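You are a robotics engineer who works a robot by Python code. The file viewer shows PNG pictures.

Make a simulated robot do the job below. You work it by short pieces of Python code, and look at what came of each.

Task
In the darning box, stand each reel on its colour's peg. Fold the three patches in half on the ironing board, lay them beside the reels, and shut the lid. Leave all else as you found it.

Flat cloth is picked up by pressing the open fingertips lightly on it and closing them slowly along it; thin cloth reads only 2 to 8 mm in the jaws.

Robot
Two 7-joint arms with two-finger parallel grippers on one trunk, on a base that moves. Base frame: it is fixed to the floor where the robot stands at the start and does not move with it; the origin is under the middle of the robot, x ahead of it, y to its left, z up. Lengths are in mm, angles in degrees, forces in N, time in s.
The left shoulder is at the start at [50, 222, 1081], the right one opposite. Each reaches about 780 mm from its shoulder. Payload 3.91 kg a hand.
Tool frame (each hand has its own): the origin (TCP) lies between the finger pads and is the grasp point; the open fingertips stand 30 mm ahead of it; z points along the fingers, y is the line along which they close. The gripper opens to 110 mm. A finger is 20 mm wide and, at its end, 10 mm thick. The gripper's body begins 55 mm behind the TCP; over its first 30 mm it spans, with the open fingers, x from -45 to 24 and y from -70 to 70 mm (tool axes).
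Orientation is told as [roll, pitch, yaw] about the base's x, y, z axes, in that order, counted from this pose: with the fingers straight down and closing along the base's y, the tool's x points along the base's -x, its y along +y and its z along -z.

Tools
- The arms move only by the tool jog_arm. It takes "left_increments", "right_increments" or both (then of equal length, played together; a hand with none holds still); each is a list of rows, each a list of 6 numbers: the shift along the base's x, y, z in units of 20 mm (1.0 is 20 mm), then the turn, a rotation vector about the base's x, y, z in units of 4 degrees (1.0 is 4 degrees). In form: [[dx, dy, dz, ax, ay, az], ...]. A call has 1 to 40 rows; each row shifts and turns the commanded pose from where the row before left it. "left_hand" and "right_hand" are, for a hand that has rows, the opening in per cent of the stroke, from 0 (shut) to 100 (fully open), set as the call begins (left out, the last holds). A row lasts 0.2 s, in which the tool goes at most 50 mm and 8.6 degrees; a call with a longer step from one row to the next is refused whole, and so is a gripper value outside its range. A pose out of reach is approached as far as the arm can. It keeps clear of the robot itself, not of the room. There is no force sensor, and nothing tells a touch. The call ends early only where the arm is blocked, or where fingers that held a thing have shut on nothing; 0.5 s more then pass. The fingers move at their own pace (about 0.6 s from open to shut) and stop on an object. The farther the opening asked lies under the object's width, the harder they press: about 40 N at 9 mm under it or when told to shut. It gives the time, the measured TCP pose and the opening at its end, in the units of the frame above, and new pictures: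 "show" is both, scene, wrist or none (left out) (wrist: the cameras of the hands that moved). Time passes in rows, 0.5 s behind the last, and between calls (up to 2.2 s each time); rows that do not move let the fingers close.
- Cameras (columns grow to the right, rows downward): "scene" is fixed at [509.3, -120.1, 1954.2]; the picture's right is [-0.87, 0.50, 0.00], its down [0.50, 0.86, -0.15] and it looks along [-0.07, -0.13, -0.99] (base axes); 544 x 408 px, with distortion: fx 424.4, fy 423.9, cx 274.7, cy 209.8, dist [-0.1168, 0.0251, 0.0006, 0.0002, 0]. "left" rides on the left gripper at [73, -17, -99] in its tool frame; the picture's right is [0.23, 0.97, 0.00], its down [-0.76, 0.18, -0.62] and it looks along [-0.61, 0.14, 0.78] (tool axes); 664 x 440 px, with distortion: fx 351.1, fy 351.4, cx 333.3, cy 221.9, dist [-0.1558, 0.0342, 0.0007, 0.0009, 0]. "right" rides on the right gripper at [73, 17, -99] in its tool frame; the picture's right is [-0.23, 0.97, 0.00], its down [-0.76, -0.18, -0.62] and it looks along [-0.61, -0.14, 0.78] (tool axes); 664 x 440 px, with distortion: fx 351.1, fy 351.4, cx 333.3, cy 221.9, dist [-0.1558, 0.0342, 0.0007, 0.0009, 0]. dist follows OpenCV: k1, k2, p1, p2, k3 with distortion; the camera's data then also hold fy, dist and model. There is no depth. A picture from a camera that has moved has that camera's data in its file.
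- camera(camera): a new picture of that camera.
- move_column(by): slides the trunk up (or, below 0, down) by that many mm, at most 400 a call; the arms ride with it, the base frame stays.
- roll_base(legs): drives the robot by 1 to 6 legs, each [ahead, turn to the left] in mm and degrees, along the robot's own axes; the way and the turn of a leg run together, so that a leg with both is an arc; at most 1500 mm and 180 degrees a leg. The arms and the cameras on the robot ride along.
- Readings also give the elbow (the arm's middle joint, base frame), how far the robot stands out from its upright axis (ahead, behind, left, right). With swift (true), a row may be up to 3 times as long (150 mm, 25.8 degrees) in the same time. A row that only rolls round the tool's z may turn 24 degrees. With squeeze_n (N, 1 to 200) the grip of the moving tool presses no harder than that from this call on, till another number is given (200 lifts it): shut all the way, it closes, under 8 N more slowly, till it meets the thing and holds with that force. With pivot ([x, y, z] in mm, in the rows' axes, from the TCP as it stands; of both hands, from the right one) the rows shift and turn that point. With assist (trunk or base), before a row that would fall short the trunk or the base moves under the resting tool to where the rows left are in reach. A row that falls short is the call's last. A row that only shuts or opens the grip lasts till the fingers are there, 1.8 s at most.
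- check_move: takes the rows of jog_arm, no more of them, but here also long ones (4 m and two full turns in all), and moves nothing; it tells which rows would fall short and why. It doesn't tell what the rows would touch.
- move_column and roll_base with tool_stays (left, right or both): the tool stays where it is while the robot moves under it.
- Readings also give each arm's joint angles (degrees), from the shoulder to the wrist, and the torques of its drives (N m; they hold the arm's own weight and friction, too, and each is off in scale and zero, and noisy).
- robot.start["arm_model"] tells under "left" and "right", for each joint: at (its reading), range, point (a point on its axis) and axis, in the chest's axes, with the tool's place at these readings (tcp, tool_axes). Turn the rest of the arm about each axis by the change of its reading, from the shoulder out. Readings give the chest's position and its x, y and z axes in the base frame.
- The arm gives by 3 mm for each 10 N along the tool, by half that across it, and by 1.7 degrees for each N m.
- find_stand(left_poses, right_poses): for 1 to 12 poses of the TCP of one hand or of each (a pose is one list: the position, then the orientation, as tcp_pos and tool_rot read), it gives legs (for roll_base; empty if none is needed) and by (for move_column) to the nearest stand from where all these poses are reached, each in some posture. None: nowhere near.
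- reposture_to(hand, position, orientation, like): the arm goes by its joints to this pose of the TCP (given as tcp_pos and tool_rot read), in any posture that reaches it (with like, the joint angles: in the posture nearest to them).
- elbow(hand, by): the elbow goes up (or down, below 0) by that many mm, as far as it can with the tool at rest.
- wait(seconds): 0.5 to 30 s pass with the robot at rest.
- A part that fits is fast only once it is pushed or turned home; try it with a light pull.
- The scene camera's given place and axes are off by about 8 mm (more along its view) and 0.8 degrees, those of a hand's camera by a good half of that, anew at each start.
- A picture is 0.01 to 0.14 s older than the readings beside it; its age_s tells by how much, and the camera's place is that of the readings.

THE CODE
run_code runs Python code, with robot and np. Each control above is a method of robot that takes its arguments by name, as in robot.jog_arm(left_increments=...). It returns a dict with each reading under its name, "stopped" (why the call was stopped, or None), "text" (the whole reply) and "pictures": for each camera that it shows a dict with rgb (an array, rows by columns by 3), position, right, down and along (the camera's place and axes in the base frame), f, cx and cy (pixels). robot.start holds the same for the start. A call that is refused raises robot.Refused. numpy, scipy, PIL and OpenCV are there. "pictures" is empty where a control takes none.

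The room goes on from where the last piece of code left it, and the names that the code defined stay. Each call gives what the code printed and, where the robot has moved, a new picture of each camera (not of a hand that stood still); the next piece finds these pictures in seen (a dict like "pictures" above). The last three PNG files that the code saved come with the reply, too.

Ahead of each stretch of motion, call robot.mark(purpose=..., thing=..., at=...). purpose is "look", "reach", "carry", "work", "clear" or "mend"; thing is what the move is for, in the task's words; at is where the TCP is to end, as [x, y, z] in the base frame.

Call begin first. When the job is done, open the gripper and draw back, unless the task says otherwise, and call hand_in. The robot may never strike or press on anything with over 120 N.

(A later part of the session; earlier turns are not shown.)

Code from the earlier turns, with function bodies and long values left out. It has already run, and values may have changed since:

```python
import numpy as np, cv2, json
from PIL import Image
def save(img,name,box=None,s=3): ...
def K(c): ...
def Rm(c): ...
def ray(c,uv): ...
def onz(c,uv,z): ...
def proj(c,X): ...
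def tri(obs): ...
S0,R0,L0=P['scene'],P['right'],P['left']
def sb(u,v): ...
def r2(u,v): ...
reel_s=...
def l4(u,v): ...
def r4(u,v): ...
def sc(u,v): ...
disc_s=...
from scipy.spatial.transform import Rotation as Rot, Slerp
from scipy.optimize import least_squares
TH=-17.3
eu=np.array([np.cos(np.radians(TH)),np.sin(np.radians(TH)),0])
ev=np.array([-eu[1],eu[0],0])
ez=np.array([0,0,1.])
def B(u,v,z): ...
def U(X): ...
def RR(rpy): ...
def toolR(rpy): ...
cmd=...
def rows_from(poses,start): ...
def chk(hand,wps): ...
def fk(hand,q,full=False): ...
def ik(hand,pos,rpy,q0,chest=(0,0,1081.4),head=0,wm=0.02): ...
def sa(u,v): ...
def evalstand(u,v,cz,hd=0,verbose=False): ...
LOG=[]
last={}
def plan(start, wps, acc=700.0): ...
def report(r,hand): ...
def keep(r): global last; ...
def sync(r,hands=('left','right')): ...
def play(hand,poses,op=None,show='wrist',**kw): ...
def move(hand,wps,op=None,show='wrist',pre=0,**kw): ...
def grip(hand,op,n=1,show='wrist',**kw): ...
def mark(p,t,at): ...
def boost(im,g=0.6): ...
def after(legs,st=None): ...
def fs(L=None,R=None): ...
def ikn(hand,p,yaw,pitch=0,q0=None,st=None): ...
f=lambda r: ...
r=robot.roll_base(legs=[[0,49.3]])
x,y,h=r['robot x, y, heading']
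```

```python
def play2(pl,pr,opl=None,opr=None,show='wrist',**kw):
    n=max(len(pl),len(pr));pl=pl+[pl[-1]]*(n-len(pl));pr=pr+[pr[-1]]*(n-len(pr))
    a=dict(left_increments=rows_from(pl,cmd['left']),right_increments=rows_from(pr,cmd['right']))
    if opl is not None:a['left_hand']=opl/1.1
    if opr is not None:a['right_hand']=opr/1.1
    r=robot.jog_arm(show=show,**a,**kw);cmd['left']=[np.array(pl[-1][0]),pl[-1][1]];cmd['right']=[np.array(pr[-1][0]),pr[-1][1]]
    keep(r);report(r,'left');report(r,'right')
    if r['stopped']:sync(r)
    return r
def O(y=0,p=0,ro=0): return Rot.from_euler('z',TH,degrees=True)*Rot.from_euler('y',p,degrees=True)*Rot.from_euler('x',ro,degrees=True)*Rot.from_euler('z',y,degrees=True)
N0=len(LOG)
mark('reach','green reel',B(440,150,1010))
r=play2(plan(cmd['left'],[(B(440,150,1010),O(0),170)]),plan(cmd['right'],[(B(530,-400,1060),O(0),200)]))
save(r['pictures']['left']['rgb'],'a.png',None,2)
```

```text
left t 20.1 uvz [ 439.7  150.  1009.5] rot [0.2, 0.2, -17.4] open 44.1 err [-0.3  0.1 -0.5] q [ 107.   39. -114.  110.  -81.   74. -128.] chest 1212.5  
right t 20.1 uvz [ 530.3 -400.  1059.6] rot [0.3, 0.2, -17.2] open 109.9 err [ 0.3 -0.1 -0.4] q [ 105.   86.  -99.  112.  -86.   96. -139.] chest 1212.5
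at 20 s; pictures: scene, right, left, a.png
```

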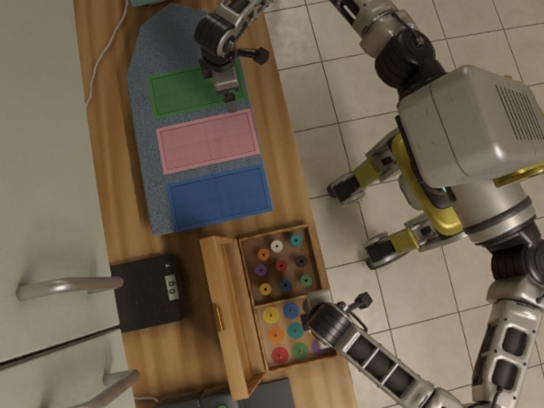

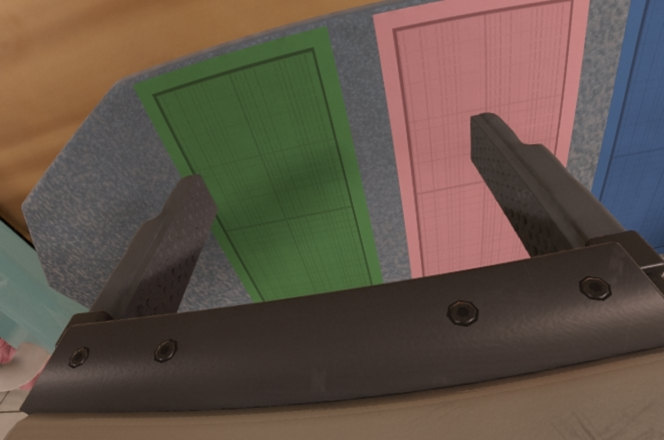

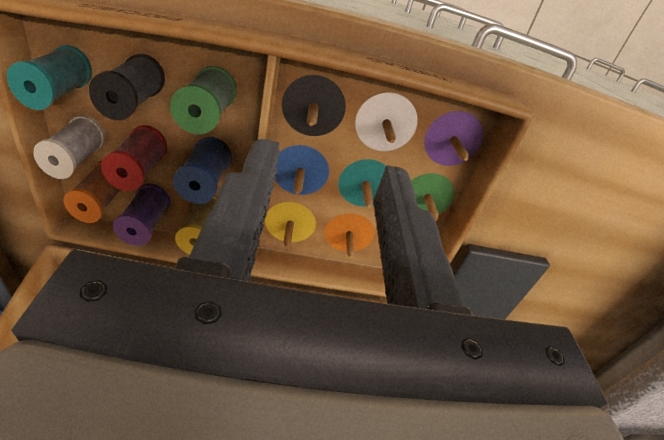

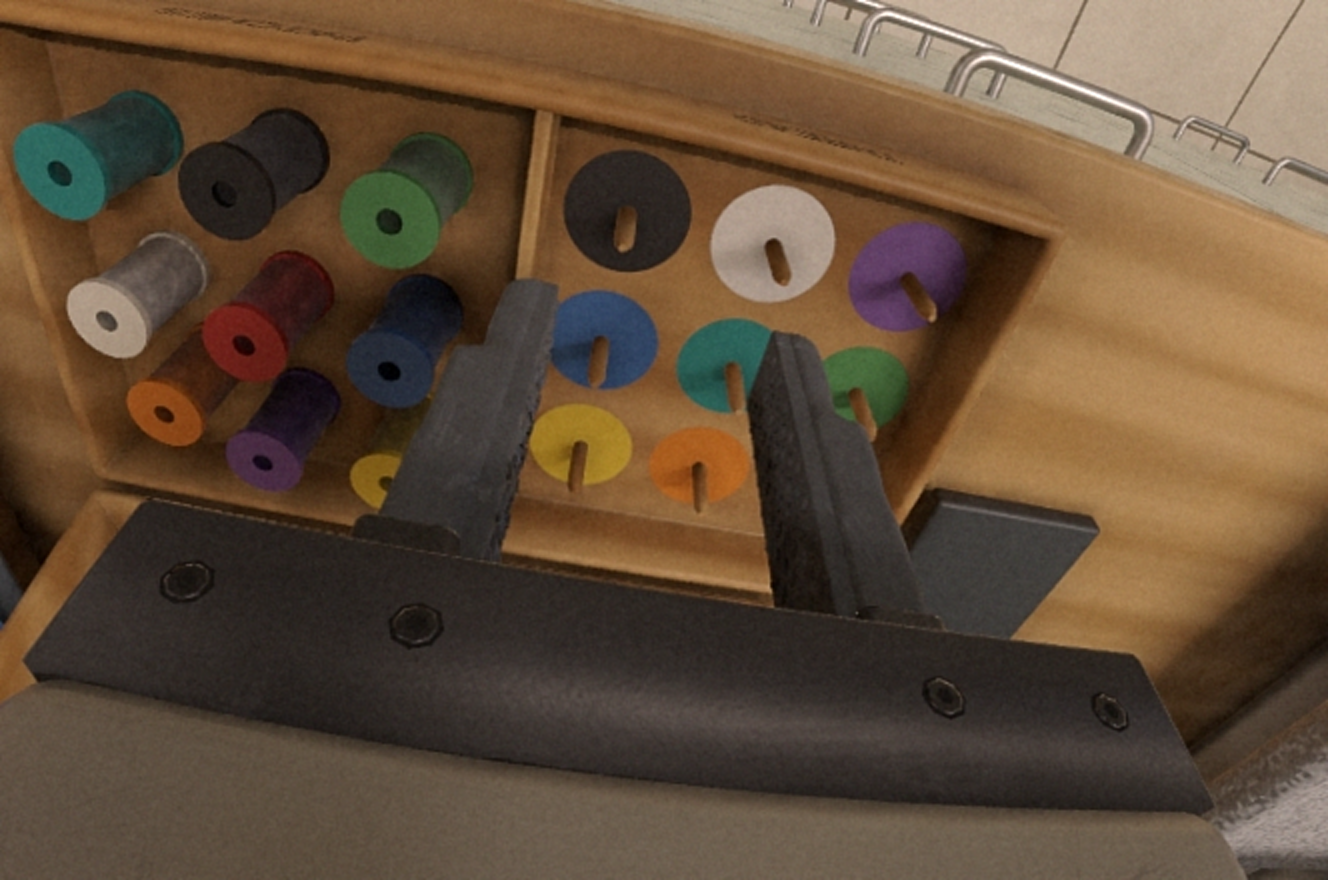

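```python
from scipy import ndimage as ndi
for i,e in enumerate(LOG): print(i,e['cam'],e['t'],None if e['pos'] is None else U(e['pos']),e['op'])
CAL={k:np.zeros(6) for k in ('left','right','scene')}
def fixcam(c,cal,dp=None):
    R=Rm(c);pos=np.array(c['position'],float)+R.T@cal[:3];R2=Rot.from_rotvec(np.radians(cal[3:])).as_matrix().T@R
    if dp is not None:
        pos=pos+dp[:3];R2=R2@Rot.from_rotvec(np.radians(dp[3:])).as_matrix().T
    d=dict(c);d.update(position=pos,right=R2[0],down=R2[1],along=R2[2]);return d
def cam(i):
    e=LOG[i];return fixcam(e['c'],CAL[e['cam']],e.get('dp'))
def rect(c,ctr,half,res=0.25,img=None):
    hu,hv=(half,half) if np.isscalar(half) else half
    gu=np.arange(-hu,hu+1e-6,res);gv=np.arange(-hv,hv+1e-6,res);uu,vv=np.meshgrid(-gu,-gv,indexing='ij')
    X=(ctr[0]+uu)[...,None]*eu+(ctr[1]+vv)[...,None]*ev+ctr[2]*ez
    Y=(X.reshape(-1,3)-c['position'])@Rm(c).T
    x=Y[:,0]/Y[:,2];y=Y[:,1]/Y[:,2];k=c['dist'];r2=x*x+y*y;f=1+k[0]*r2+k[1]*r2*r2
    xd=x*f+2*k[2]*x*y+k[3]*(r2+2*x*x);yd=y*f+k[2]*(r2+2*y*y)+2*k[3]*x*y
    mx=(c['f']*xd+c['cx']).reshape(uu.shape).astype(np.float32);my=(c['fy']*yd+c['cy']).reshape(uu.shape).astype(np.float32)
    mx[(Y[:,2]<=0).reshape(uu.shape)]=-10
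    return cv2.remap((c['rgb'] if img is None else img).astype(np.float32),mx,my,cv2.INTER_CUBIC)
def fitcirc(c,ctr,radii,search=6,res=0.25):
    half=max(radii)+search+3;im=rect(c,ctr,half,res);g=ndi.gaussian_filter(np.sqrt(np.clip(im,0,255))*16,(1.5,1.5,0))
    gy=np.gradient(g,axis=0);gx=np.gradient(g,axis=1);n=im.shape[0];m=(n-1)/2
    Jxx=(gx*gx).sum(2);Jyy=(gy*gy).sum(2);Jxy=(gx*gy).sum(2)
    an=np.linspace(0,2*np.pi,72,endpoint=False);ca,sn=np.cos(an),np.sin(an)
    def rg(x,y,ca,sn):
        f=lambda J:ndi.map_coordinates(J,[y,x],order=1,mode='nearest')
        return np.sqrt(np.maximum(f(Jxx)*ca*ca+2*f(Jxy)*ca*sn+f(Jyy)*sn*sn,0))
    s=np.arange(-search,search+.01,0.5)/res;dx,dy=np.meshgrid(s,s);sc_=0
    for r in radii:
        v=rg(m+dx[...,None]+r/res*ca,m+dy[...,None]+r/res*sn,ca,sn);sc_=sc_+np.minimum(v,4).mean(2)
    j=np.unravel_index(sc_.argmax(),sc_.shape);x0,y0=m+dx[j],m+dy[j]
    rr=list(radii)
    for it in range(2):
        pts=[]
        for k,r in enumerate(rr):
            t=r/res+np.arange(-5,5.1,0.25);v=rg(x0+t[None]*ca[:,None],y0+t[None]*sn[:,None],ca[:,None],sn[:,None]);a=v.argmax(1);w=v.max(1)
            ok=(a>0)&(a<len(t)-1)&(w>0.8)
            pts+=[(k,x0+t[a[q]]*ca[q],y0+t[a[q]]*sn[q],min(w[q],4)/4) for q in np.where(ok)[0]]
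        pts=np.array(pts)
        if len(pts)<20: return None
        kk=pts[:,0].astype(int)
        fn=lambda p:np.r_[(np.hypot(pts[:,1]-p[0],pts[:,2]-p[1])*res-p[2:][kk])*pts[:,3],0.7*(p[2:]-radii)]
        so=least_squares(fn,np.r_[x0,y0,rr],loss='cauchy',f_scale=0.15);x0,y0=so.x[:2];rr=list(so.x[2:])
    e=np.abs(np.hypot(pts[:,1]-x0,pts[:,2]-y0)*res-np.array(rr)[kk]);q=(e<0.4).sum()/72/len(radii)
    vis=np.clip(im,0,255).astype(np.uint8).copy()
    for r in rr: cv2.circle(vis,(int(x0*16),int(y0*16)),int(r/res*16),(255,255,255),1,cv2.LINE_AA,4)
    X=np.array([ctr[0]-(y0-m)*res,ctr[1]-(x0-m)*res,ctr[2]])
    return dict(X=X,r=rr,q=q,px=proj(c,B(*X)),vis=cv2.resize(vis,(150,150),interpolation=cv2.INTER_AREA))
COL=['green','black','teal','blue','red','white','yellow','purple','orange']
F={}
for k in COL: F['r_'+k]=U(onz(S0,reel_s[k],921));F['d_'+k]=U(onz(S0,disc_s[k],873))
def sheet(rows,name):
    w=max(len(r) for r in rows);Image.fromarray(np.vstack([np.hstack(r+[np.zeros((150,150,3),np.uint8)]*(w-len(r))) for r in rows])).save(name)
i=[j for j,e in enumerate(LOG) if e['cam']=='left'][-1];rows=[[],[]]
for k in COL:
    for j,(p,rad) in enumerate((('r_',[14.5,3.7]),('d_',[21]))):
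        o=fitcirc(cam(i),F[p+k],rad,8)
        if o: print(p+k,o['X'],o['X']-F[p+k],np.round(o['r'],2).tolist(),round(o['q'],2));rows[j].append(o['vis'])
sheet(rows,'a.png')
```

```text
0 scene 0.0 None None
1 right 0.0 [ 335.3  -64.5 1052.1] 109.9
2 left 0.0 [ 390.3  313.  1071.2] 109.9
3 left 3.9 [ 257.3  331.7 1071.5] 44.1
4 scene 15.3 None None
5 scene 18.0 None None
6 right 20.1 [ 530.3 -400.  1059.6] 109.9
7 left 20.1 [ 439.7  150.  1009.5] 44.1
r_green [452.3  73.2 921. ] [-0.8  3.4  0. ] [14.32, 3.76] 0.98
d_green [505.8 245.6 873. ] [1.9 8.4 0. ] [21.56] 0.53
r_black [452.3  24.3 921. ] [-1.   3.1  0. ] [14.21, 3.77] 0.88
d_black [453.9 140.  873. ] [1.3 4.1 0. ] [21.93] 1.0
r_teal [454.  -28.2 921. ] [-0.7  2.   0. ] [14.32, 3.74] 0.99
d_teal [506.2 192.5 873. ] [2.1 6.2 0. ] [21.65] 0.69
r_blue [503.4  73.3 921. ] [-0.4  3.7  0. ] [14.46, 3.47] 0.91
d_blue [506.3 140.2 873. ] [2.8 4.9 0. ] [21.81] 0.82
r_red [503.4  24.5 921. ] [-0.1  3.1  0. ] [14.3, 3.65] 0.91
d_red [558.6 241.6 873. ] [3.7 4.3 0. ] [20.65] 0.35
r_white [503.3 -24.4 921. ] [0.  2.6 0. ] [14.34, 3.7] 0.98
d_white [453.9 192.7 873. ] [1. 6. 0.] [22.21] 1.0
r_yellow [553.5  72.2 921. ] [0.3 3.9 0. ] [14.26, 3.5] 0.65
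d_yellow [558.7 140.3 873. ] [3.8 4.4 0. ] [22.03] 0.96
r_purple [554.2  24.6 921. ] [0.7 3.4 0. ] [14.35, 3.54] 0.92
d_purple [453.8 245.3 873. ] [0.8 7.2 0. ] [22.17] 0.82
r_orange [539.4 -11.  921. ] [0. 3. 0.] [14.33, 3.56] 0.99
d_orange [558.9 192.9 873. ] [4.2 7.2 0. ] [22.0] 0.65
at 20 s; pictures: a.png
```

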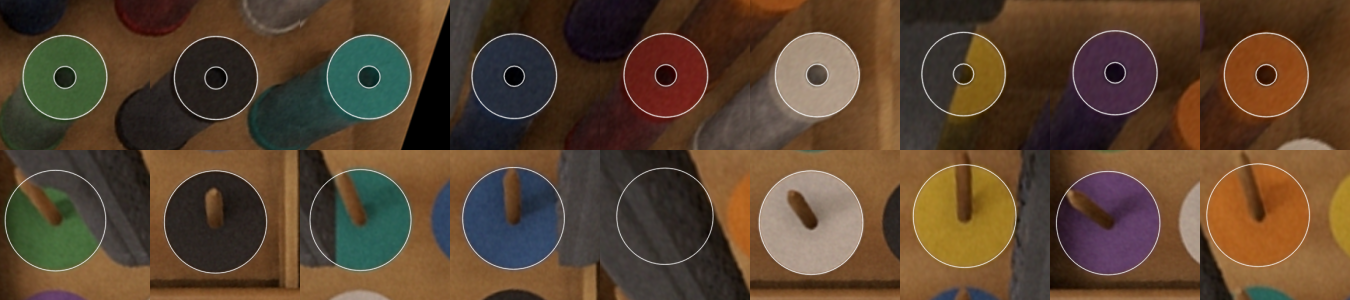

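```python
import os
print(os.getcwd(),sorted(os.listdir('.')))
```

```text
/workdir/runs/start0 ['.link', '.mark', '.new', '.shown', 'a.png', 'b.png', 'c.png', 'now.json', 'pics', 'printed.txt']
at 20 s; pictures: none, as the robot has not moved
```

```python
fl=sorted(os.listdir('pics'));print(fl)
im=Image.open('pics/'+[x for x in fl if 'left' in x][-1]);print(im.info)
```

```text
['000_left.json', '000_left.png', '000_right.json', '000_right.png', '000_scene.json', '000_scene.png', '001_left.json', '001_left.png', '001_right.json', '001_right.png', '001_scene.json', '001_scene.png', '004_left.json', '004_left.png', '004_right.json', '004_right.png', '004_scene.json', '004_scene.png', '006_left.json', '006_left.png', '006_right.json', '006_right.png', '006_scene.json', '006_scene.png', '008_left.json', '008_left.png', '009_left.json', '009_left.png', '009_right.json', '009_right.png', '009_scene.json', '009_scene.png', '010_scene.json', '010_scene.png', '011_left.json', '011_left.png', '011_right.json', '011_right.png', '011_scene.json', '011_scene.png', '022_left.json', '022_left.png', '022_right.json', '022_right.png', '022_scene.json', '022_scene.png', '024_left.json', '024_left.png', '024_right.json', '024_right.png', '024_scene.json', '024_scene.png', '025_scene.json', '025_scene.png', '026_left.json', '026_left.png', '026_right.json', '026_right.png', '026_scene.json', '026_scene.png', '027_left.json', '027_left.png', '027_right.json', '027_right.png', '028_left.json', '028_left.png', '028_right.json', '028_right.png', '028_scene.json', '028_scene.png']
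{}
at 20 s; pictures: none, as the robot has not moved
```

```python
def loadpic(n):
    j=json.load(open(f'pics/{n}.json'));j['rgb']=np.array(Image.open(f'pics/{n}.png').convert('RGB'))
    return j
for n in ('011_left','024_left','024_right'):
    j=loadpic(n);print(n,{k:v for k,v in j.items() if k!='rgb'})
```

```text
011_left {'position': [393.9, -189.7, 1170.3], 'right': [0.6189, 0.7855, -0.0003], 'down': [0.6139, -0.4835, 0.6239], 'along': [0.4899, -0.3863, -0.7816], 'f': 351.1, 'cx': 333.3, 'cy': 221.9, 'fy': 351.4, 'dist': [-0.1558, 0.0342, 0.0007, 0.0009, 0], 'model': 'radial', 'age_s': 0.028}
024_left {'position': [393.9, -189.7, 1170.3], 'right': [0.6189, 0.7855, -0.0003], 'down': [0.6139, -0.4835, 0.6239], 'along': [0.4899, -0.3863, -0.7816], 'f': 351.1, 'cx': 333.3, 'cy': 221.9, 'fy': 351.4, 'dist': [-0.1558, 0.0342, 0.0007, 0.0009, 0], 'model': 'radial', 'age_s': 0.028}
024_right {'position': [78.6, -384.7, 1151.0], 'right': [0.9027, 0.4303, -0.0007], 'down': [0.337, -0.7058, 0.6232], 'along': [0.2678, -0.5627, -0.7821], 'f': 351.1, 'cx': 333.3, 'cy': 221.9, 'fy': 351.4, 'dist': [-0.1558, 0.0342, 0.0007, 0.0009, 0], 'model': 'radial', 'age_s': 0.043}
at 20 s; pictures: none, as the robot has not moved
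```

```python
for n,cm,op,t in (('011_left','left',44,15.3),('026_left','left',44,18),('026_right','right',110,18)):
    j=loadpic(n)
    for k in ('position','right','down','along','dist'): j[k]=np.array(j[k],float)
    LOG.append(dict(cam=cm,c=j,pos=None,rot=None,op=op,t=t));print(len(LOG)-1,n,j['position'])
OBS={}  # (pic,feature)->pixel
def stand(i):
    t=LOG[i]['t'];return 0 if t<10 else (1 if t<17 else 2)
def measure(i,keys,search=6,qmin=0.6,show=None):
    c=cam(i);out=[]
    for k in keys:
        X=F[k];px=proj(c,B(*X));h,w=c['rgb'].shape[:2]
        if (B(*X)-c['position'])@c['along']<30 or not(8<px[0]<w-8 and 8<px[1]<h-8): continue
        rad=[RD] if k[0]=='d' else ([14.3,3.6] if LOG[i]['cam']!='scene' else [14.3])
        o=fitcirc(c,X,rad,search)
        if o and o['q']>=qmin:
            OBS[(i,k)]=o['px'];v=o['vis'].copy();cv2.putText(v,f'{i}{k[:5]} {o["q"]:.2f}',(2,12),0,0.4,(0,255,255),1);out.append(v)
        else: OBS.pop((i,k),None)
    return out
def ba(verbose=True):
    pics=sorted({i for i,k in OBS if LOG[i]['cam']!='scene'});keys=sorted({k for i,k in OBS});cams=['left','right','scene']
    allp=sorted({i for i,k in OBS})
    grp={i:[k for j,k in OBS if j==i] for i in allp};ob={i:np.array([OBS[(i,k)] for k in grp[i]]) for i in allp}
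    def unpack(x):
        cal={c:x[6*j:6*j+6] for j,c in enumerate(cams)};o=18
        so={0:x[o:o+3],1:x[o+3:o+6],2:np.zeros(3)};o+=6
        z={'d':x[o],'r':x[o+1]};o+=2
        Fx={k:np.r_[x[o+2*j:o+2*j+2],z[k[0]]] for j,k in enumerate(keys)};o+=2*len(keys)
        dp={i:x[o+6*j:o+6*j+6] for j,i in enumerate(pics)}
        return cal,so,Fx,dp
    def full(i,so,dp):
        if i not in dp: return None
        s=so[stand(i)];return dp[i]+np.r_[s[0],s[1],0,0,0,s[2]]
    def res(x):
        cal,so,Fx,dp=unpack(x);r=[]
        for i in allp:
            c=fixcam(LOG[i]['c'],cal[LOG[i]['cam']],full(i,so,dp));X=np.array([B(*Fx[k]) for k in grp[i]])
            r.append(((np.atleast_2d(proj(c,X))-ob[i])/(0.25 if i in dp else 0.2)).ravel())
        r+=[cal['left']/[3,3,3,.3,.3,.3],cal['right']/[3,3,3,.3,.3,.3],cal['scene']/[5,5,10,.5,.5,.5],so[0]/[2,2,.2],so[1]/[2,2,.2]]
        r+=[dp[i]/[.45,.45,.45,.12,.12,.12] for i in pics]
        return np.concatenate(r)
    zd=np.mean([F[k][2] for k in keys if k[0]=='d']);zr=np.mean([F[k][2] for k in keys if k[0]=='r'])
    x0=np.r_[np.concatenate([CAL[c] for c in cams]),np.zeros(6),zd,zr,np.concatenate([F[k][:2] for k in keys]),np.zeros(6*len(pics))]
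    s=least_squares(res,x0,loss='soft_l1',f_scale=2.0,max_nfev=25,x_scale='jac');cal,so,Fx,dp=unpack(s.x)
    CAL.update(cal);F.update(Fx)
    for i in pics: LOG[i]['dp']=full(i,so,dp)
    sd=np.sqrt(np.diag(np.linalg.inv(s.jac.T@s.jac)))
    if verbose:
        for j,c in enumerate(cams): print(c,np.round(cal[c],2).tolist(),'+-',np.round(sd[6*j:6*j+6],2).tolist())
        print('stand',so,'z',s.x[24:26],sd[24:26])
        for i in allp:
            e=np.linalg.norm(np.atleast_2d(proj(cam(i),np.array([B(*F[k]) for k in grp[i]])))-ob[i],axis=1)
            print(i,LOG[i]['cam'],len(e),'rms %.2f max %.2f %s'%(np.sqrt((e**2).mean()),e.max(),grp[i][e.argmax()]),np.round(dp[i],2).tolist() if i in dp else '')
        for k in COL: print(k,F['r_'+k],F['d_'+k])
RD=21.5
for k in COL: F['r_'+k]+=np.array([0,2,0]);F['d_'+k]+=np.array([0,2,3])
ALL=list(F)
rows=[measure(i,ALL,7,0.62) for i in (0,1,2,3,7,8,9,10)]
sheet([r[:9] for r in rows[1:]],'a.png');sheet([r[9:] for r in rows[1:] if len(r)>9]+[rows[0][:9],rows[0][9:]],'b.png')
ba()
```

```text
8 011_left [ 393.9 -189.7 1170.3]
9 026_left [ 331.7   93.1 1170.4]
10 026_right [ 270.9 -271.6 1151. ]
left [1.99, -0.69, -2.61, -0.07, -0.36, -0.11] +- [1.93, 2.1, 2.5, 0.15, 0.14, 0.16]
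right [-0.27, 2.18, 4.42, -0.04, -0.06, 0.14] +- [2.0, 2.13, 2.45, 0.24, 0.25, 0.21]
scene [1.91, 2.35, -2.32, -0.05, 0.24, -0.15] +- [4.4, 4.29, 5.39, 0.25, 0.26, 0.24]
stand {0: array([ 0.4,  0.1, -0. ]), 1: array([ 0.8, -0.2,  0.1]), 2: array([0., 0., 0.])} z [886.  927.4] [3.  2.9]
0 scene 6 rms 0.26 max 0.57 r_black 
1 right 5 rms 0.12 max 0.16 r_black [0.08, -0.03, -0.03, 0.0, -0.01, -0.02]
2 left 6 rms 0.04 max 0.06 d_black [-0.11, -0.0, -0.01, 0.0, 0.03, -0.01]
3 left 6 rms 0.04 max 0.08 d_yellow [0.04, 0.03, 0.02, -0.01, -0.03, 0.02]
7 left 16 rms 0.08 max 0.16 d_white [-0.02, -0.12, 0.03, -0.01, -0.02, -0.03]
8 left 7 rms 0.07 max 0.12 r_red [0.04, -0.01, -0.15, -0.03, 0.04, 0.02]
9 left 12 rms 0.10 max 0.26 d_white [-0.03, 0.1, 0.15, 0.01, -0.01, -0.02]
green [448.2  74.5 927.4] [498.  239.6 886. ]
black [448.2  26.5 927.4] [448.  139.5 886. ]
teal [449.8 -25.1 927.4] [497.9 189.4 886. ]
blue [498.3  74.5 927.4] [498.  139.4 886. ]
red [498.3  26.4 927.4] [554.9 239.3 876. ]
white [498.3 -21.6 927.4] [448.  189.5 886. ]
yellow [547.4  73.2 927.4] [548.1 139.5 886. ]
purple [548.3  26.3 927.4] [447.9 239.6 886. ]
orange [533.7  -8.7 927.4] [548.2 189.6 886. ]
at 20 s; pictures: a.png, b.png
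```

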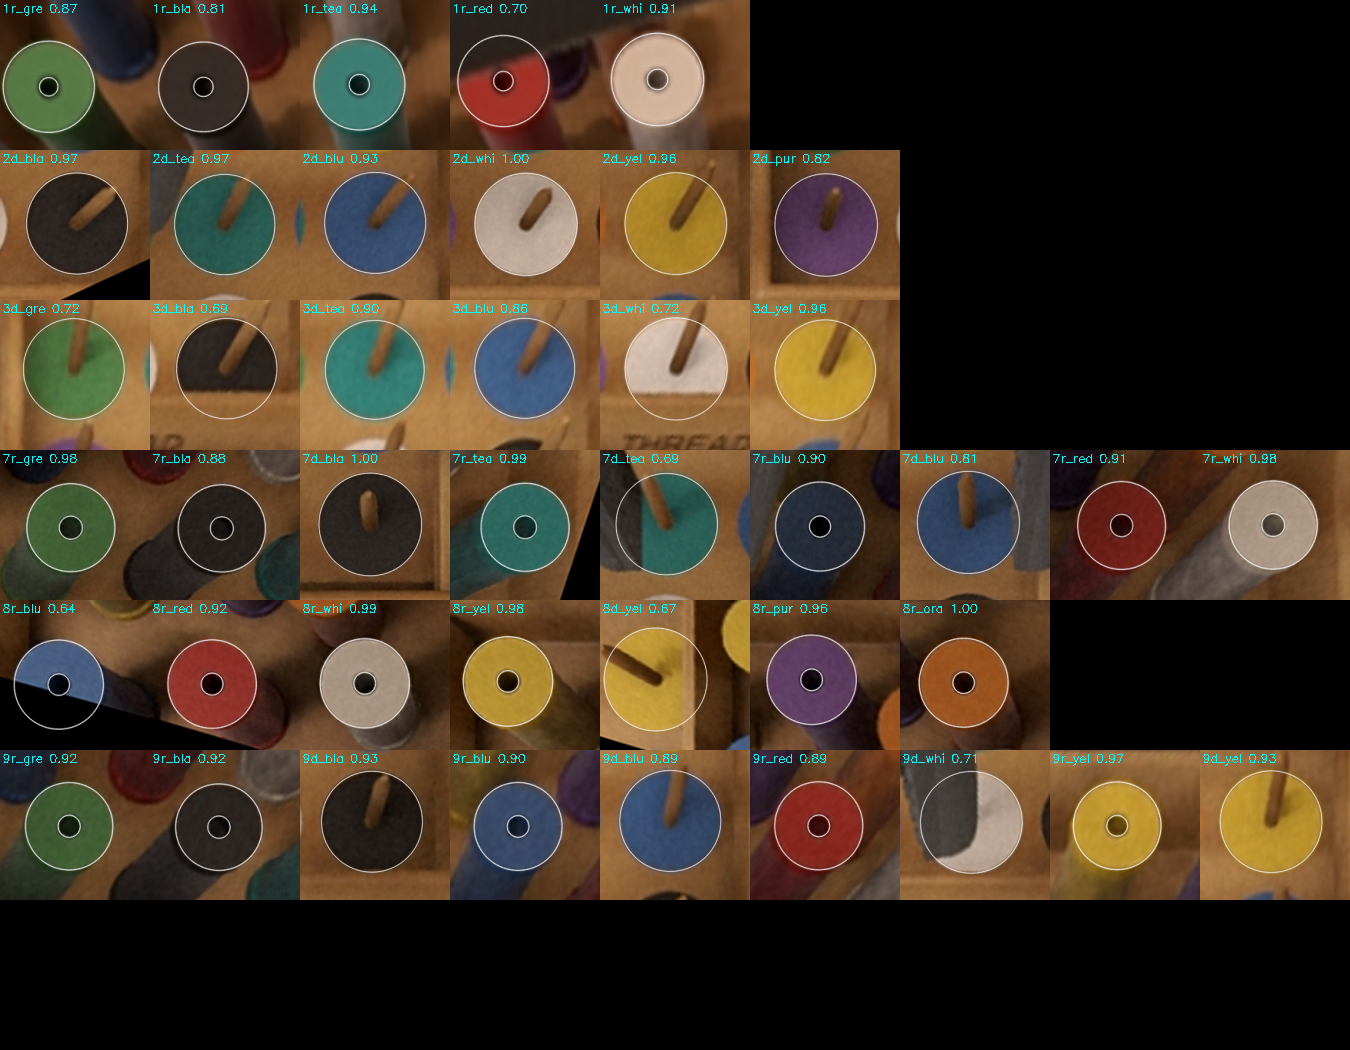

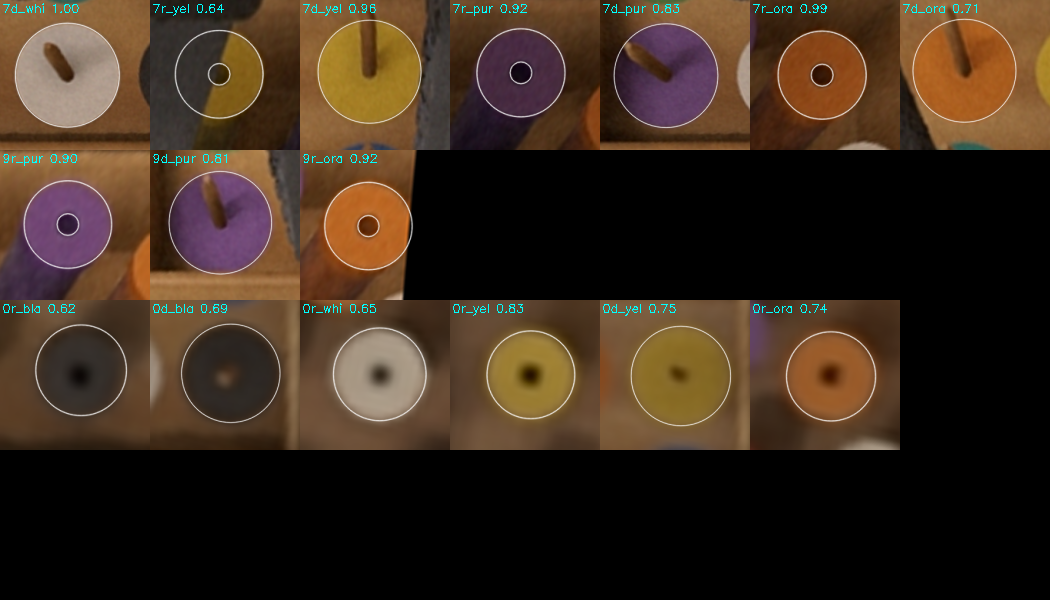

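```python
F['d_red']=np.array([548.1,239.6,886.]);RD=21.0
def toolpts(i,pts):
    e=LOG[i];return e['pos']+np.atleast_2d(pts)@toolR(e['rot']).T
def camnd(i):
    e=LOG[i];return fixcam(e['c'],CAL[e['cam']])
def overlay(c,polys,box,s=5,g=0.6,col=(0,255,0)):
    im=cv2.resize(boost(c['rgb'],g)[box[1]:box[3],box[0]:box[2]],None,fx=s,fy=s,interpolation=cv2.INTER_CUBIC)
    for Pq in polys:
        Pq=np.atleast_2d(Pq)
        if len(Pq)>1: Pq=np.vstack([np.linspace(a,b,8) for a,b in zip(Pq[:-1],Pq[1:])])
        q=(np.atleast_2d(proj(c,Pq))-np.array(box[:2])+.5)*s-.5
        if len(q)==1: cv2.drawMarker(im,tuple(int(round(x)) for x in q[0]),col,0,14,1)
        else: cv2.polylines(im,[(q*16).astype(np.int32)],False,col,1,cv2.LINE_AA,4)
    return im
def fingers(i):
    h=LOG[i]['op']/2;out=[]
    for sg in (-1,1):
        out.append(toolpts(i,[[10,sg*h,-20],[10,sg*h,30],[-10,sg*h,30],[-10,sg*h,-20]]));out.append(toolpts(i,[[10,sg*h,30],[10,sg*(h+10),30],[10,sg*(h+10),10]]))
    return out
Image.fromarray(overlay(camnd(7),fingers(7),(190,120,470,320),5)).save('a.png')
Image.fromarray(overlay(camnd(2),fingers(2),(70,100,560,320),3)).save('b.png')
pl=[]
for k in COL:
    d=F['d_'+k];pl+=[np.array([B(*d),B(d[0],d[1],d[2]+25)]),B(d[0],d[1],d[2]+30)]
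Image.fromarray(overlay(cam(7),pl,(260,40,540,280),5,0.8)).save('c.png')
```

```text
at 20 s; pictures: a.png, b.png, c.png
```

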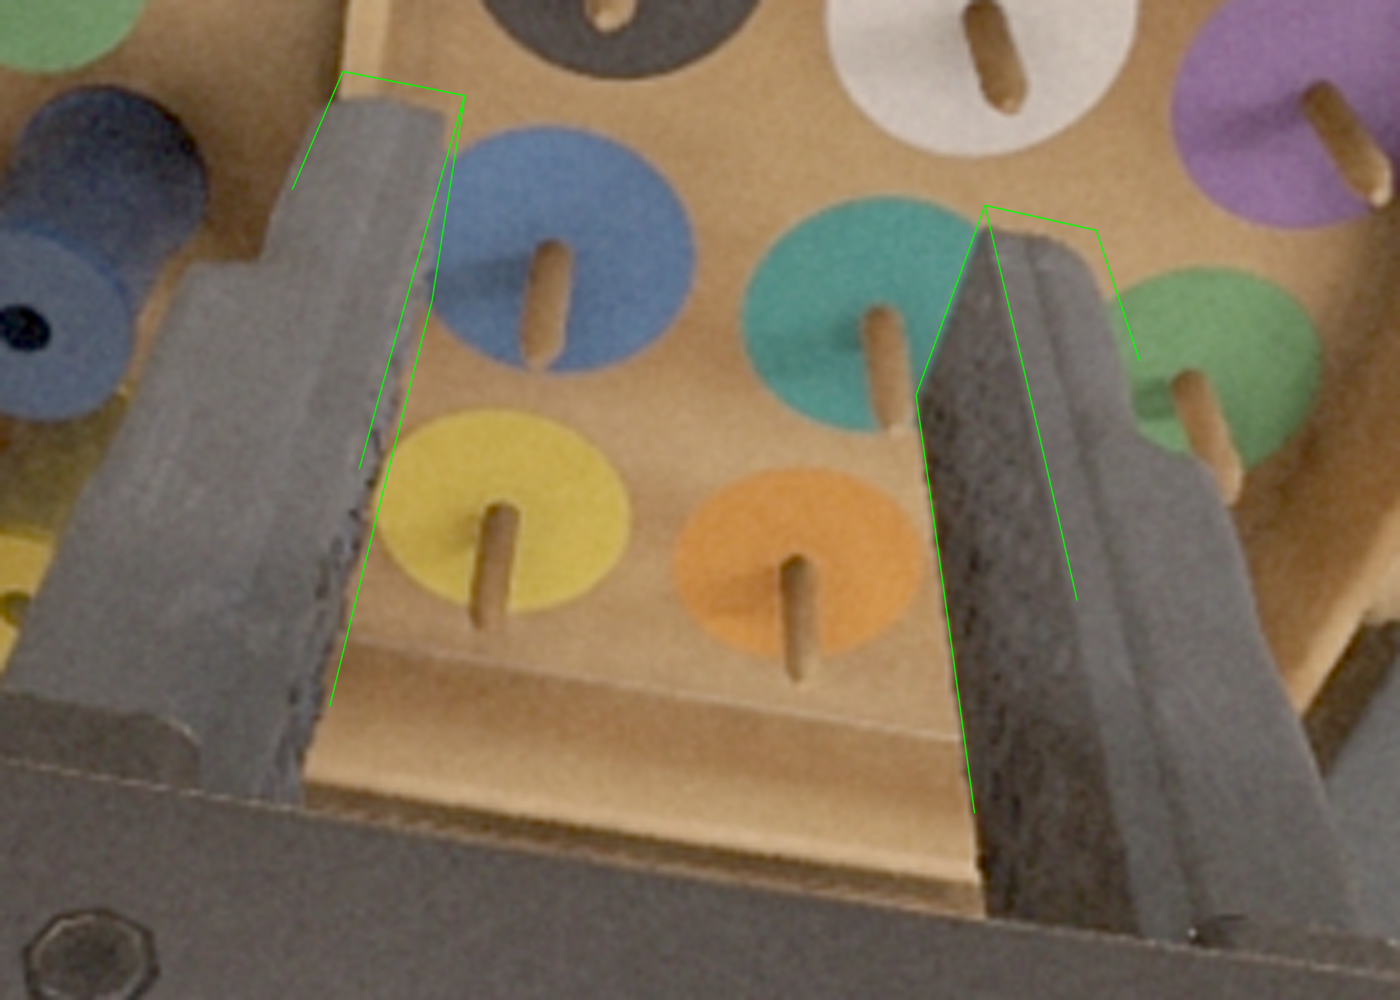

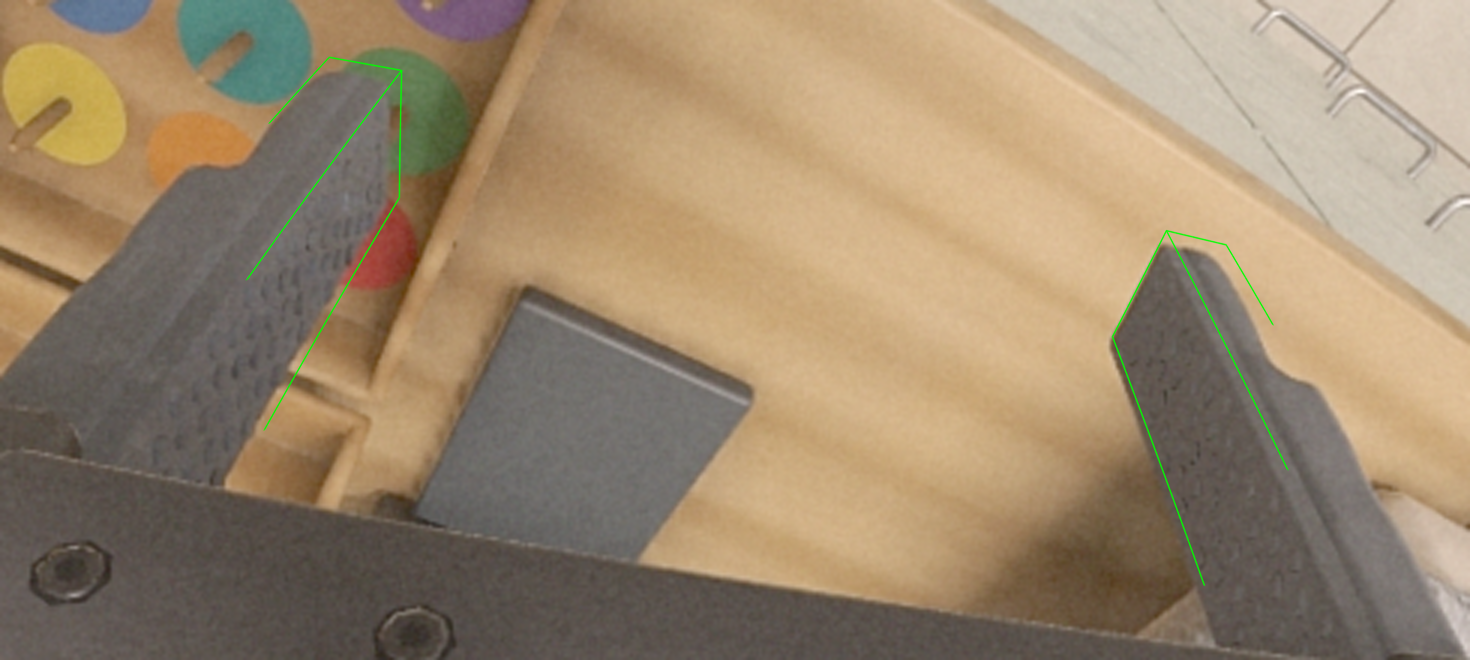

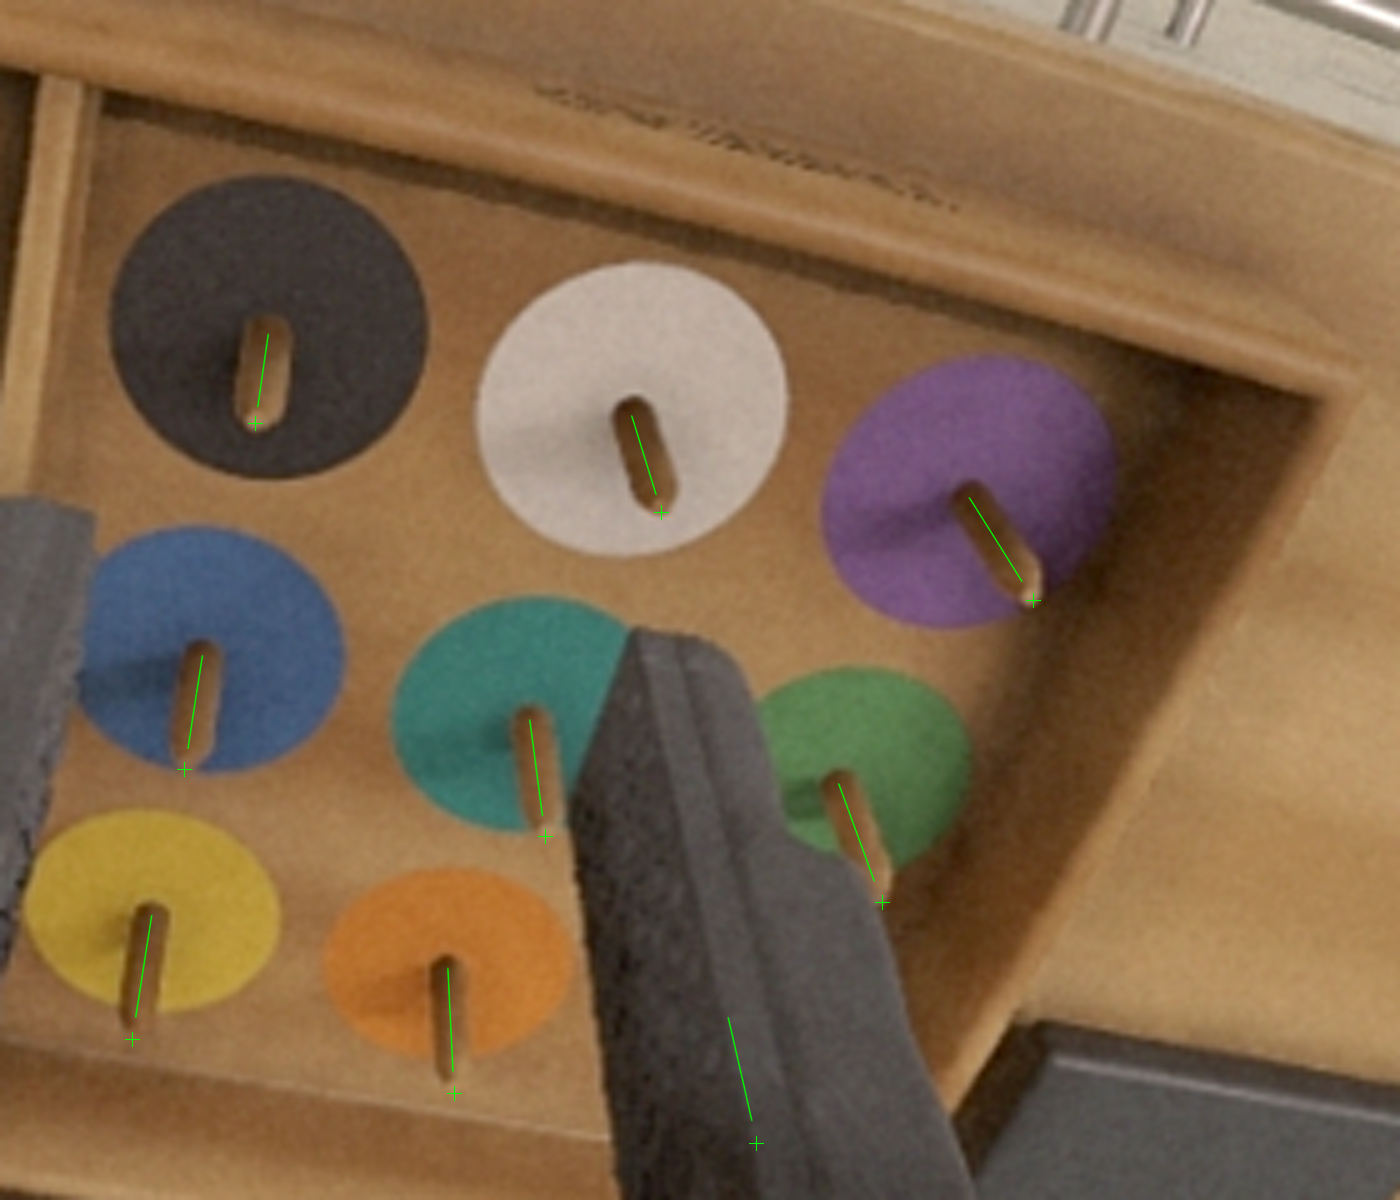

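```python
def unz(p,box,s): return np.array([box[0]+(p[0]+.5)/s-.5,box[1]+(p[1]+.5)/s-.5])
FING=[(7,1,-1,unz((447,115),(190,120),5)),(7,1,1,unz((985,228),(190,120),5)),(7,-1,1,unz((917,398),(190,120),5)),
      (2,1,-1,unz((391,82),(70,100),3)),(2,-1,-1,unz((390,203),(70,100),3)),(2,1,1,unz((1160,246),(70,100),3)),(2,-1,1,unz((1110,345),(70,100),3))]
def fres(cal,w,zt):
    r=[]
    for i,sx,sy,px in FING:
        c=fixcam(LOG[i]['c'],cal[LOG[i]['cam']]);r.append((proj(c,toolpts(i,[sx*w,sy*LOG[i]['op']/2,zt]))-px)/0.8)
    return np.r_[np.concatenate(r),(w-9.5)/1,(zt-30)/0.5]
FW=[9.2,30.]
def ba(verbose=True,pics_only=None):
    use={k:v for k,v in OBS.items() if pics_only is None or k[0] in pics_only}
    pics=sorted({i for i,k in use if LOG[i]['cam']!='scene'});keys=sorted({k for i,k in use});cams=['left','right','scene']
    allp=sorted({i for i,k in use})
    grp={i:[k for j,k in use if j==i] for i in allp};ob={i:np.array([use[(i,k)] for k in grp[i]]) for i in allp}
    def unpack(x):
        cal={c:x[6*j:6*j+6] for j,c in enumerate(cams)};o=18
        so={0:x[o:o+3],1:x[o+3:o+6],2:np.zeros(3)};o+=6
        z={'d':x[o],'r':x[o+1]};o+=4
        Fx={k:np.r_[x[o+2*j:o+2*j+2],z[k[0]]] for j,k in enumerate(keys)};o+=2*len(keys)
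        dp={i:x[o+6*j:o+6*j+6] for j,i in enumerate(pics)}
        return cal,so,Fx,dp
    def full(i,so,dp):
        if i not in dp: return None
        s=so[stand(i)];return dp[i]+np.r_[s[0],s[1],0,0,0,s[2]]
    def res(x):
        cal,so,Fx,dp=unpack(x);r=[]
        for i in allp:
            c=fixcam(LOG[i]['c'],cal[LOG[i]['cam']],full(i,so,dp));X=np.array([B(*Fx[k]) for k in grp[i]])
            r.append(((np.atleast_2d(proj(c,X))-ob[i])/(0.2 if i in dp else 0.3)).ravel())
        r+=[cal['left']/[3,3,3,.3,.3,.3],cal['right']/[3,3,3,.3,.3,.3],cal['scene']/[5,5,10,.5,.5,.5],so[0]/[1,1,.1],so[1]/[1,1,.1],fres(cal,x[26],x[27])]
        r+=[dp[i]/[.4,.4,.4,.1,.1,.1] for i in pics]
        return np.concatenate(r)
    zd=np.mean([F[k][2] for k in keys if k[0]=='d']);zr=np.mean([F[k][2] for k in keys if k[0]=='r'])
    x0=np.r_[np.concatenate([CAL[c] for c in cams]),np.zeros(6),zd,zr,FW,np.concatenate([F[k][:2] for k in keys]),np.zeros(6*len(pics))]
    s=least_squares(res,x0,loss='soft_l1',f_scale=2.0,max_nfev=25,x_scale='jac');cal,so,Fx,dp=unpack(s.x)
    CAL.update(cal);F.update(Fx);FW[:]=s.x[26:28]
    for i in pics: LOG[i]['dp']=full(i,so,dp)
    sd=np.sqrt(np.diag(np.linalg.inv(s.jac.T@s.jac)))
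    if verbose:
        for j,c in enumerate(cams): print(c,np.round(cal[c],2).tolist(),'+-',np.round(sd[6*j:6*j+6],2).tolist())
        print('stand',so,'z,w,tip',s.x[24:28],sd[24:28],fres(cal,*FW))
        for i in allp:
            e=np.linalg.norm(np.atleast_2d(proj(cam(i),np.array([B(*F[k]) for k in grp[i]])))-ob[i],axis=1)
            print(i,LOG[i]['cam'],len(e),'rms %.2f max %.2f %s'%(np.sqrt((e**2).mean()),e.max(),grp[i][e.argmax()]),np.round(dp[i],2).tolist() if i in dp else '')
        for k in COL: print(k,F['r_'+k],F['d_'+k])
for k in COL: OBS[(0,'r_'+k)]=np.array(reel_s[k]);OBS[(0,'d_'+k)]=np.array(disc_s[k])
for i in (1,2,3,7,8,9,10): measure(i,ALL,4 if i!=10 else 6,0.62)
ba()
X,e=tri([(cam(2),l4(1033,310)),(cam(7),unz((1318,400),(260,40),5))]);print('inner near-left rim corner',U(X),e)
X,e=tri([(cam(2),l4(190,645)),(cam(8),(595,95))]);print('divider far end',U(X),e)
```

```text
left [2.66, -2.32, -1.22, -0.13, -0.32, -0.19] +- [0.29, 0.45, 0.62, 0.11, 0.09, 0.1]
right [0.05, 1.12, 6.42, -0.1, -0.03, 0.12] +- [1.32, 1.22, 1.16, 0.19, 0.18, 0.15]
scene [2.49, 2.49, 4.21, -0.14, 0.21, -0.25] +- [4.33, 4.13, 3.54, 0.24, 0.25, 0.16]
stand {0: array([-0. ,  0.3, -0. ]), 1: array([0.5, 0.1, 0. ]), 2: array([0., 0., 0.])} z,w,tip [884.  925.5   9.3  29.9] [1.1 1.  0.2 0.5] [ 1.1  0.5 -2.3 -0.1 -1.5  1.7  0.2  0.3 -0.  -0.5  1.1 -0.9  0.7 -0.9 -0.2 -0.2]
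0 scene 18 rms 0.16 max 0.34 d_purple 
1 right 5 rms 0.11 max 0.18 r_black [0.02, 0.06, -0.03, 0.02, 0.0, -0.01]
2 left 6 rms 0.04 max 0.05 d_black [-0.04, -0.02, 0.0, 0.0, 0.02, -0.01]
3 left 7 rms 0.03 max 0.06 d_white [0.02, 0.0, 0.03, -0.01, -0.02, 0.0]
7 left 16 rms 0.06 max 0.10 d_white [-0.04, -0.09, 0.01, -0.0, -0.01, -0.03]
8 left 7 rms 0.06 max 0.08 r_yellow [0.08, 0.01, -0.12, -0.03, 0.02, 0.02]
9 left 12 rms 0.07 max 0.20 d_white [-0.06, 0.1, 0.14, 0.02, 0.0, -0.01]
10 right 3 rms 0.05 max 0.06 r_black [0.04, -0.08, -0.02, -0.02, -0.02, -0.0]
green [447.8  75.3 925.5] [497.5 240.5 884. ]
black [447.9  27.3 925.5] [447.6 140.2 884. ]
teal [449.6 -24.3 925.5] [497.6 190.2 884. ]
blue [497.9  75.2 925.5] [497.7 140.2 884. ]
red [498.   27.2 925.5] [547.8 240.5 884. ]
white [498.1 -20.8 925.5] [447.6 190.2 884. ]
yellow [547.1  74.1 925.5] [547.9 140.3 884. ]
purple [548.   27.2 925.5] [447.5 240.3 884. ]
orange [533.5  -7.8 925.5] [547.8 190.4 884. ]
inner near-left rim corner [413.5 264.1 912.7] [0.10028775437484447, 0.10028775437472497]
divider far end [582.7 110.1 902.8] [1.0465844236929362, 1.0465844236931938]
at 20 s; pictures: none, as the robot has not moved
```

```python
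ZG=942.5
g=F['r_green'];mark('reach','green reel',B(g[0],g[1],ZG))
r=move('left',[(B(g[0],g[1],990),O(0),170,25),(B(g[0],g[1],962),O(0),90)],op=38)
i=len(LOG)-1;left_keys=list(ALL)
vs=measure(i,left_keys,3,0.62);sheet([vs[:9],vs[9:]],'b.png')
for k in left_keys:
    if (i,k) in OBS: print(k,np.round(U(onz(cam(i),OBS[(i,k)],F[k][2]))-F[k],2).tolist())
save(boost(LOG[i]['c']['rgb'],.8),'a.png',None,2)
```

```text
left t 21.5 uvz [447.7  74.9 962. ] rot [0.2, 0.2, -17.3] open 38.1 err [-0.2 -0.3  0. ] q [ 101.   25. -115.  106.  -85.   68. -117.] chest 1211.2  
r_green [0.04, 0.03, 0.0]
d_green [-0.09, 0.12, 0.0]
r_black [0.02, 0.02, 0.0]
d_black [-0.04, 0.17, 0.0]
r_teal [0.06, -0.02, 0.0]
d_teal [-0.01, 0.25, 0.0]
r_blue [0.05, 0.15, 0.0]
d_red [-0.1, 0.29, 0.0]
r_white [0.17, 0.03, 0.0]
d_white [-0.09, 0.23, 0.0]
d_purple [-0.02, 0.09, 0.0]
at 21 s; pictures: scene, left, b.png, a.png
```

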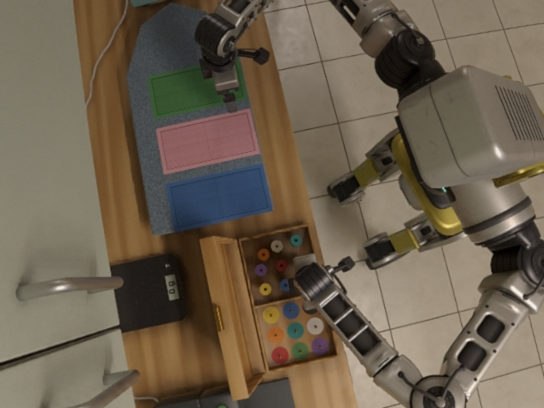

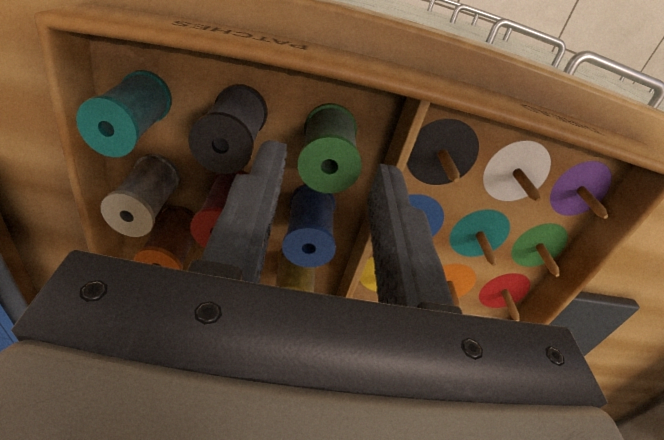

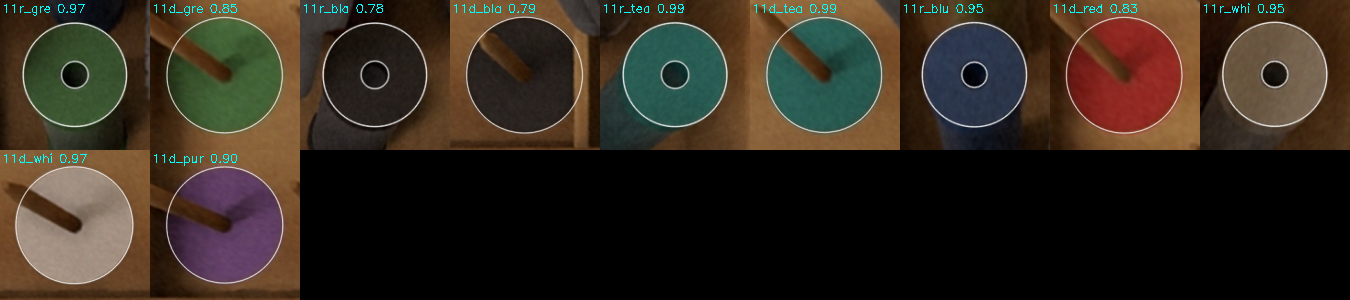

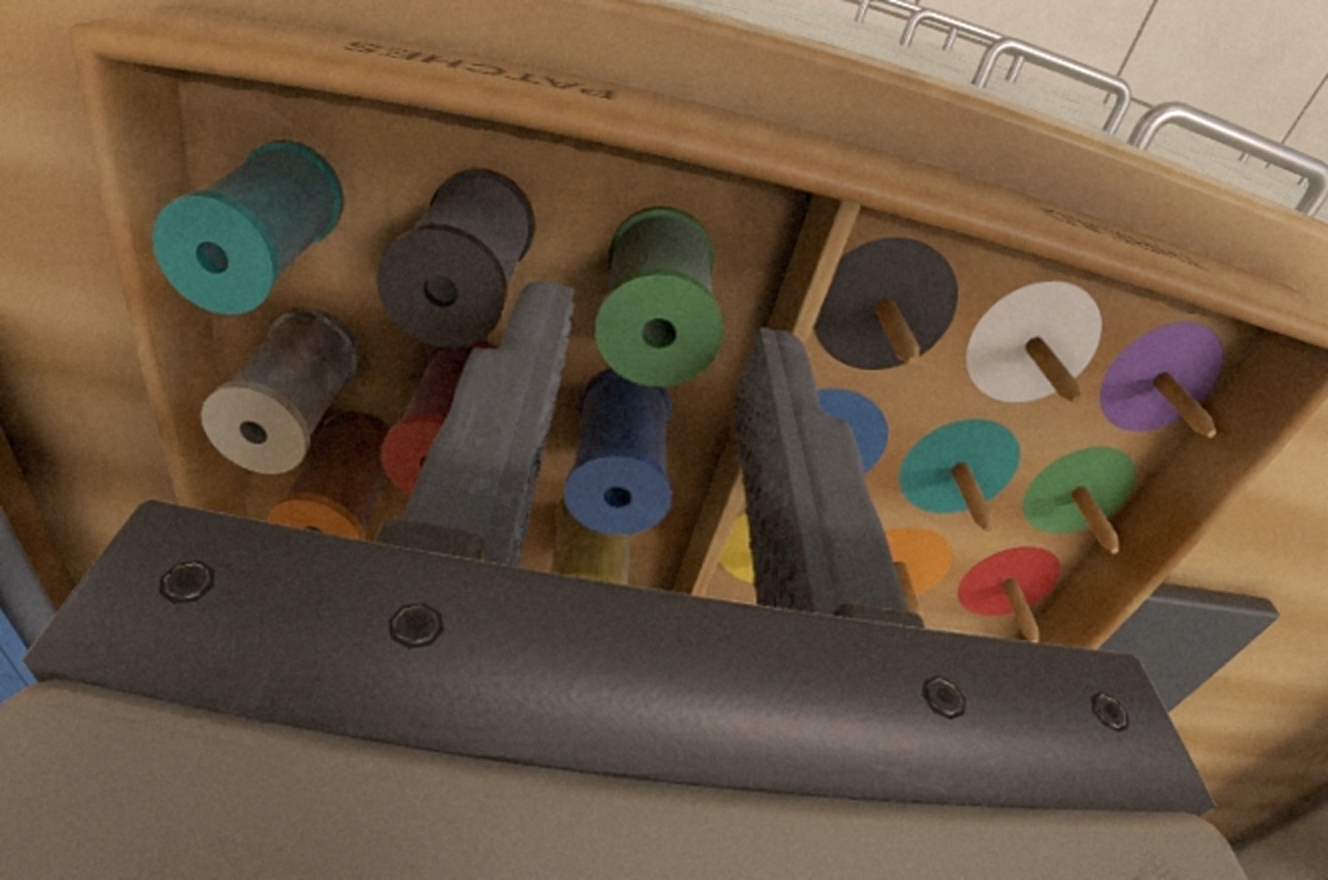

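```python
cmd['left'][1]=RR([0.15,0.15,-17.3])
r=move('left',[(B(g[0],g[1]+0.2,ZG),O(0),80)],show='none')
r=grip('left',0,squeeze_n=12)
def inhand(i,zt=17.0,guess=(0,0),show=None):
    # reel top centre in the tool frame, from picture i (top face assumed zt ahead of the TCP)
    e=LOG[i];c=camnd(i);X=U(toolpts(i,[guess[0],guess[1],zt])[0]);o=fitcirc(c,X,[14.0,3.55],4)
    t=(B(*o['X'])-e['pos'])@toolR(e['rot']);return t,o
i=len(LOG)-1;t,o=inhand(i);print(np.round(t,2).tolist(),o['r'],o['q'],o['X'])
def reelwire(top,axis=np.array([0,0,-1.]),h=41.5,R=14.0):
    a=np.cross(axis,[1,0,0]);a/=np.linalg.norm(a);b=np.cross(axis,a);an=np.linspace(0,2*np.pi,40)
    ring=np.outer(np.cos(an),a)+np.outer(np.sin(an),b)
    return [top+R*ring,top+axis*h+R*ring]
Image.fromarray(overlay(camnd(i),reelwire(B(*o['X'])),(220,70,450,300),5,0.7)).save('a.png')
```

```text
left t 22.4 uvz [447.8  75.5 941.7] rot [0.0, -0.2, -17.4] open 38.1 err [ 0.   0.  -0.8] q [  99.   24. -116.  106.  -88.   66. -116.] chest 1211.2  
left t 23.5 uvz [447.6  75.4 942.4] rot [0.0, -0.3, -17.4] open 27.3 err [-0.2  0.  -0.1] q [  99.   24. -116.  106.  -88.   66. -116.] chest 1211.2  
[-0.22, 0.24, 17.0] [np.float64(14.04209261329097), np.float64(3.671995779339041)] 0.8819444444444444 [447.9  75.7 925.4]
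at 24 s; pictures: scene, left, a.png
```

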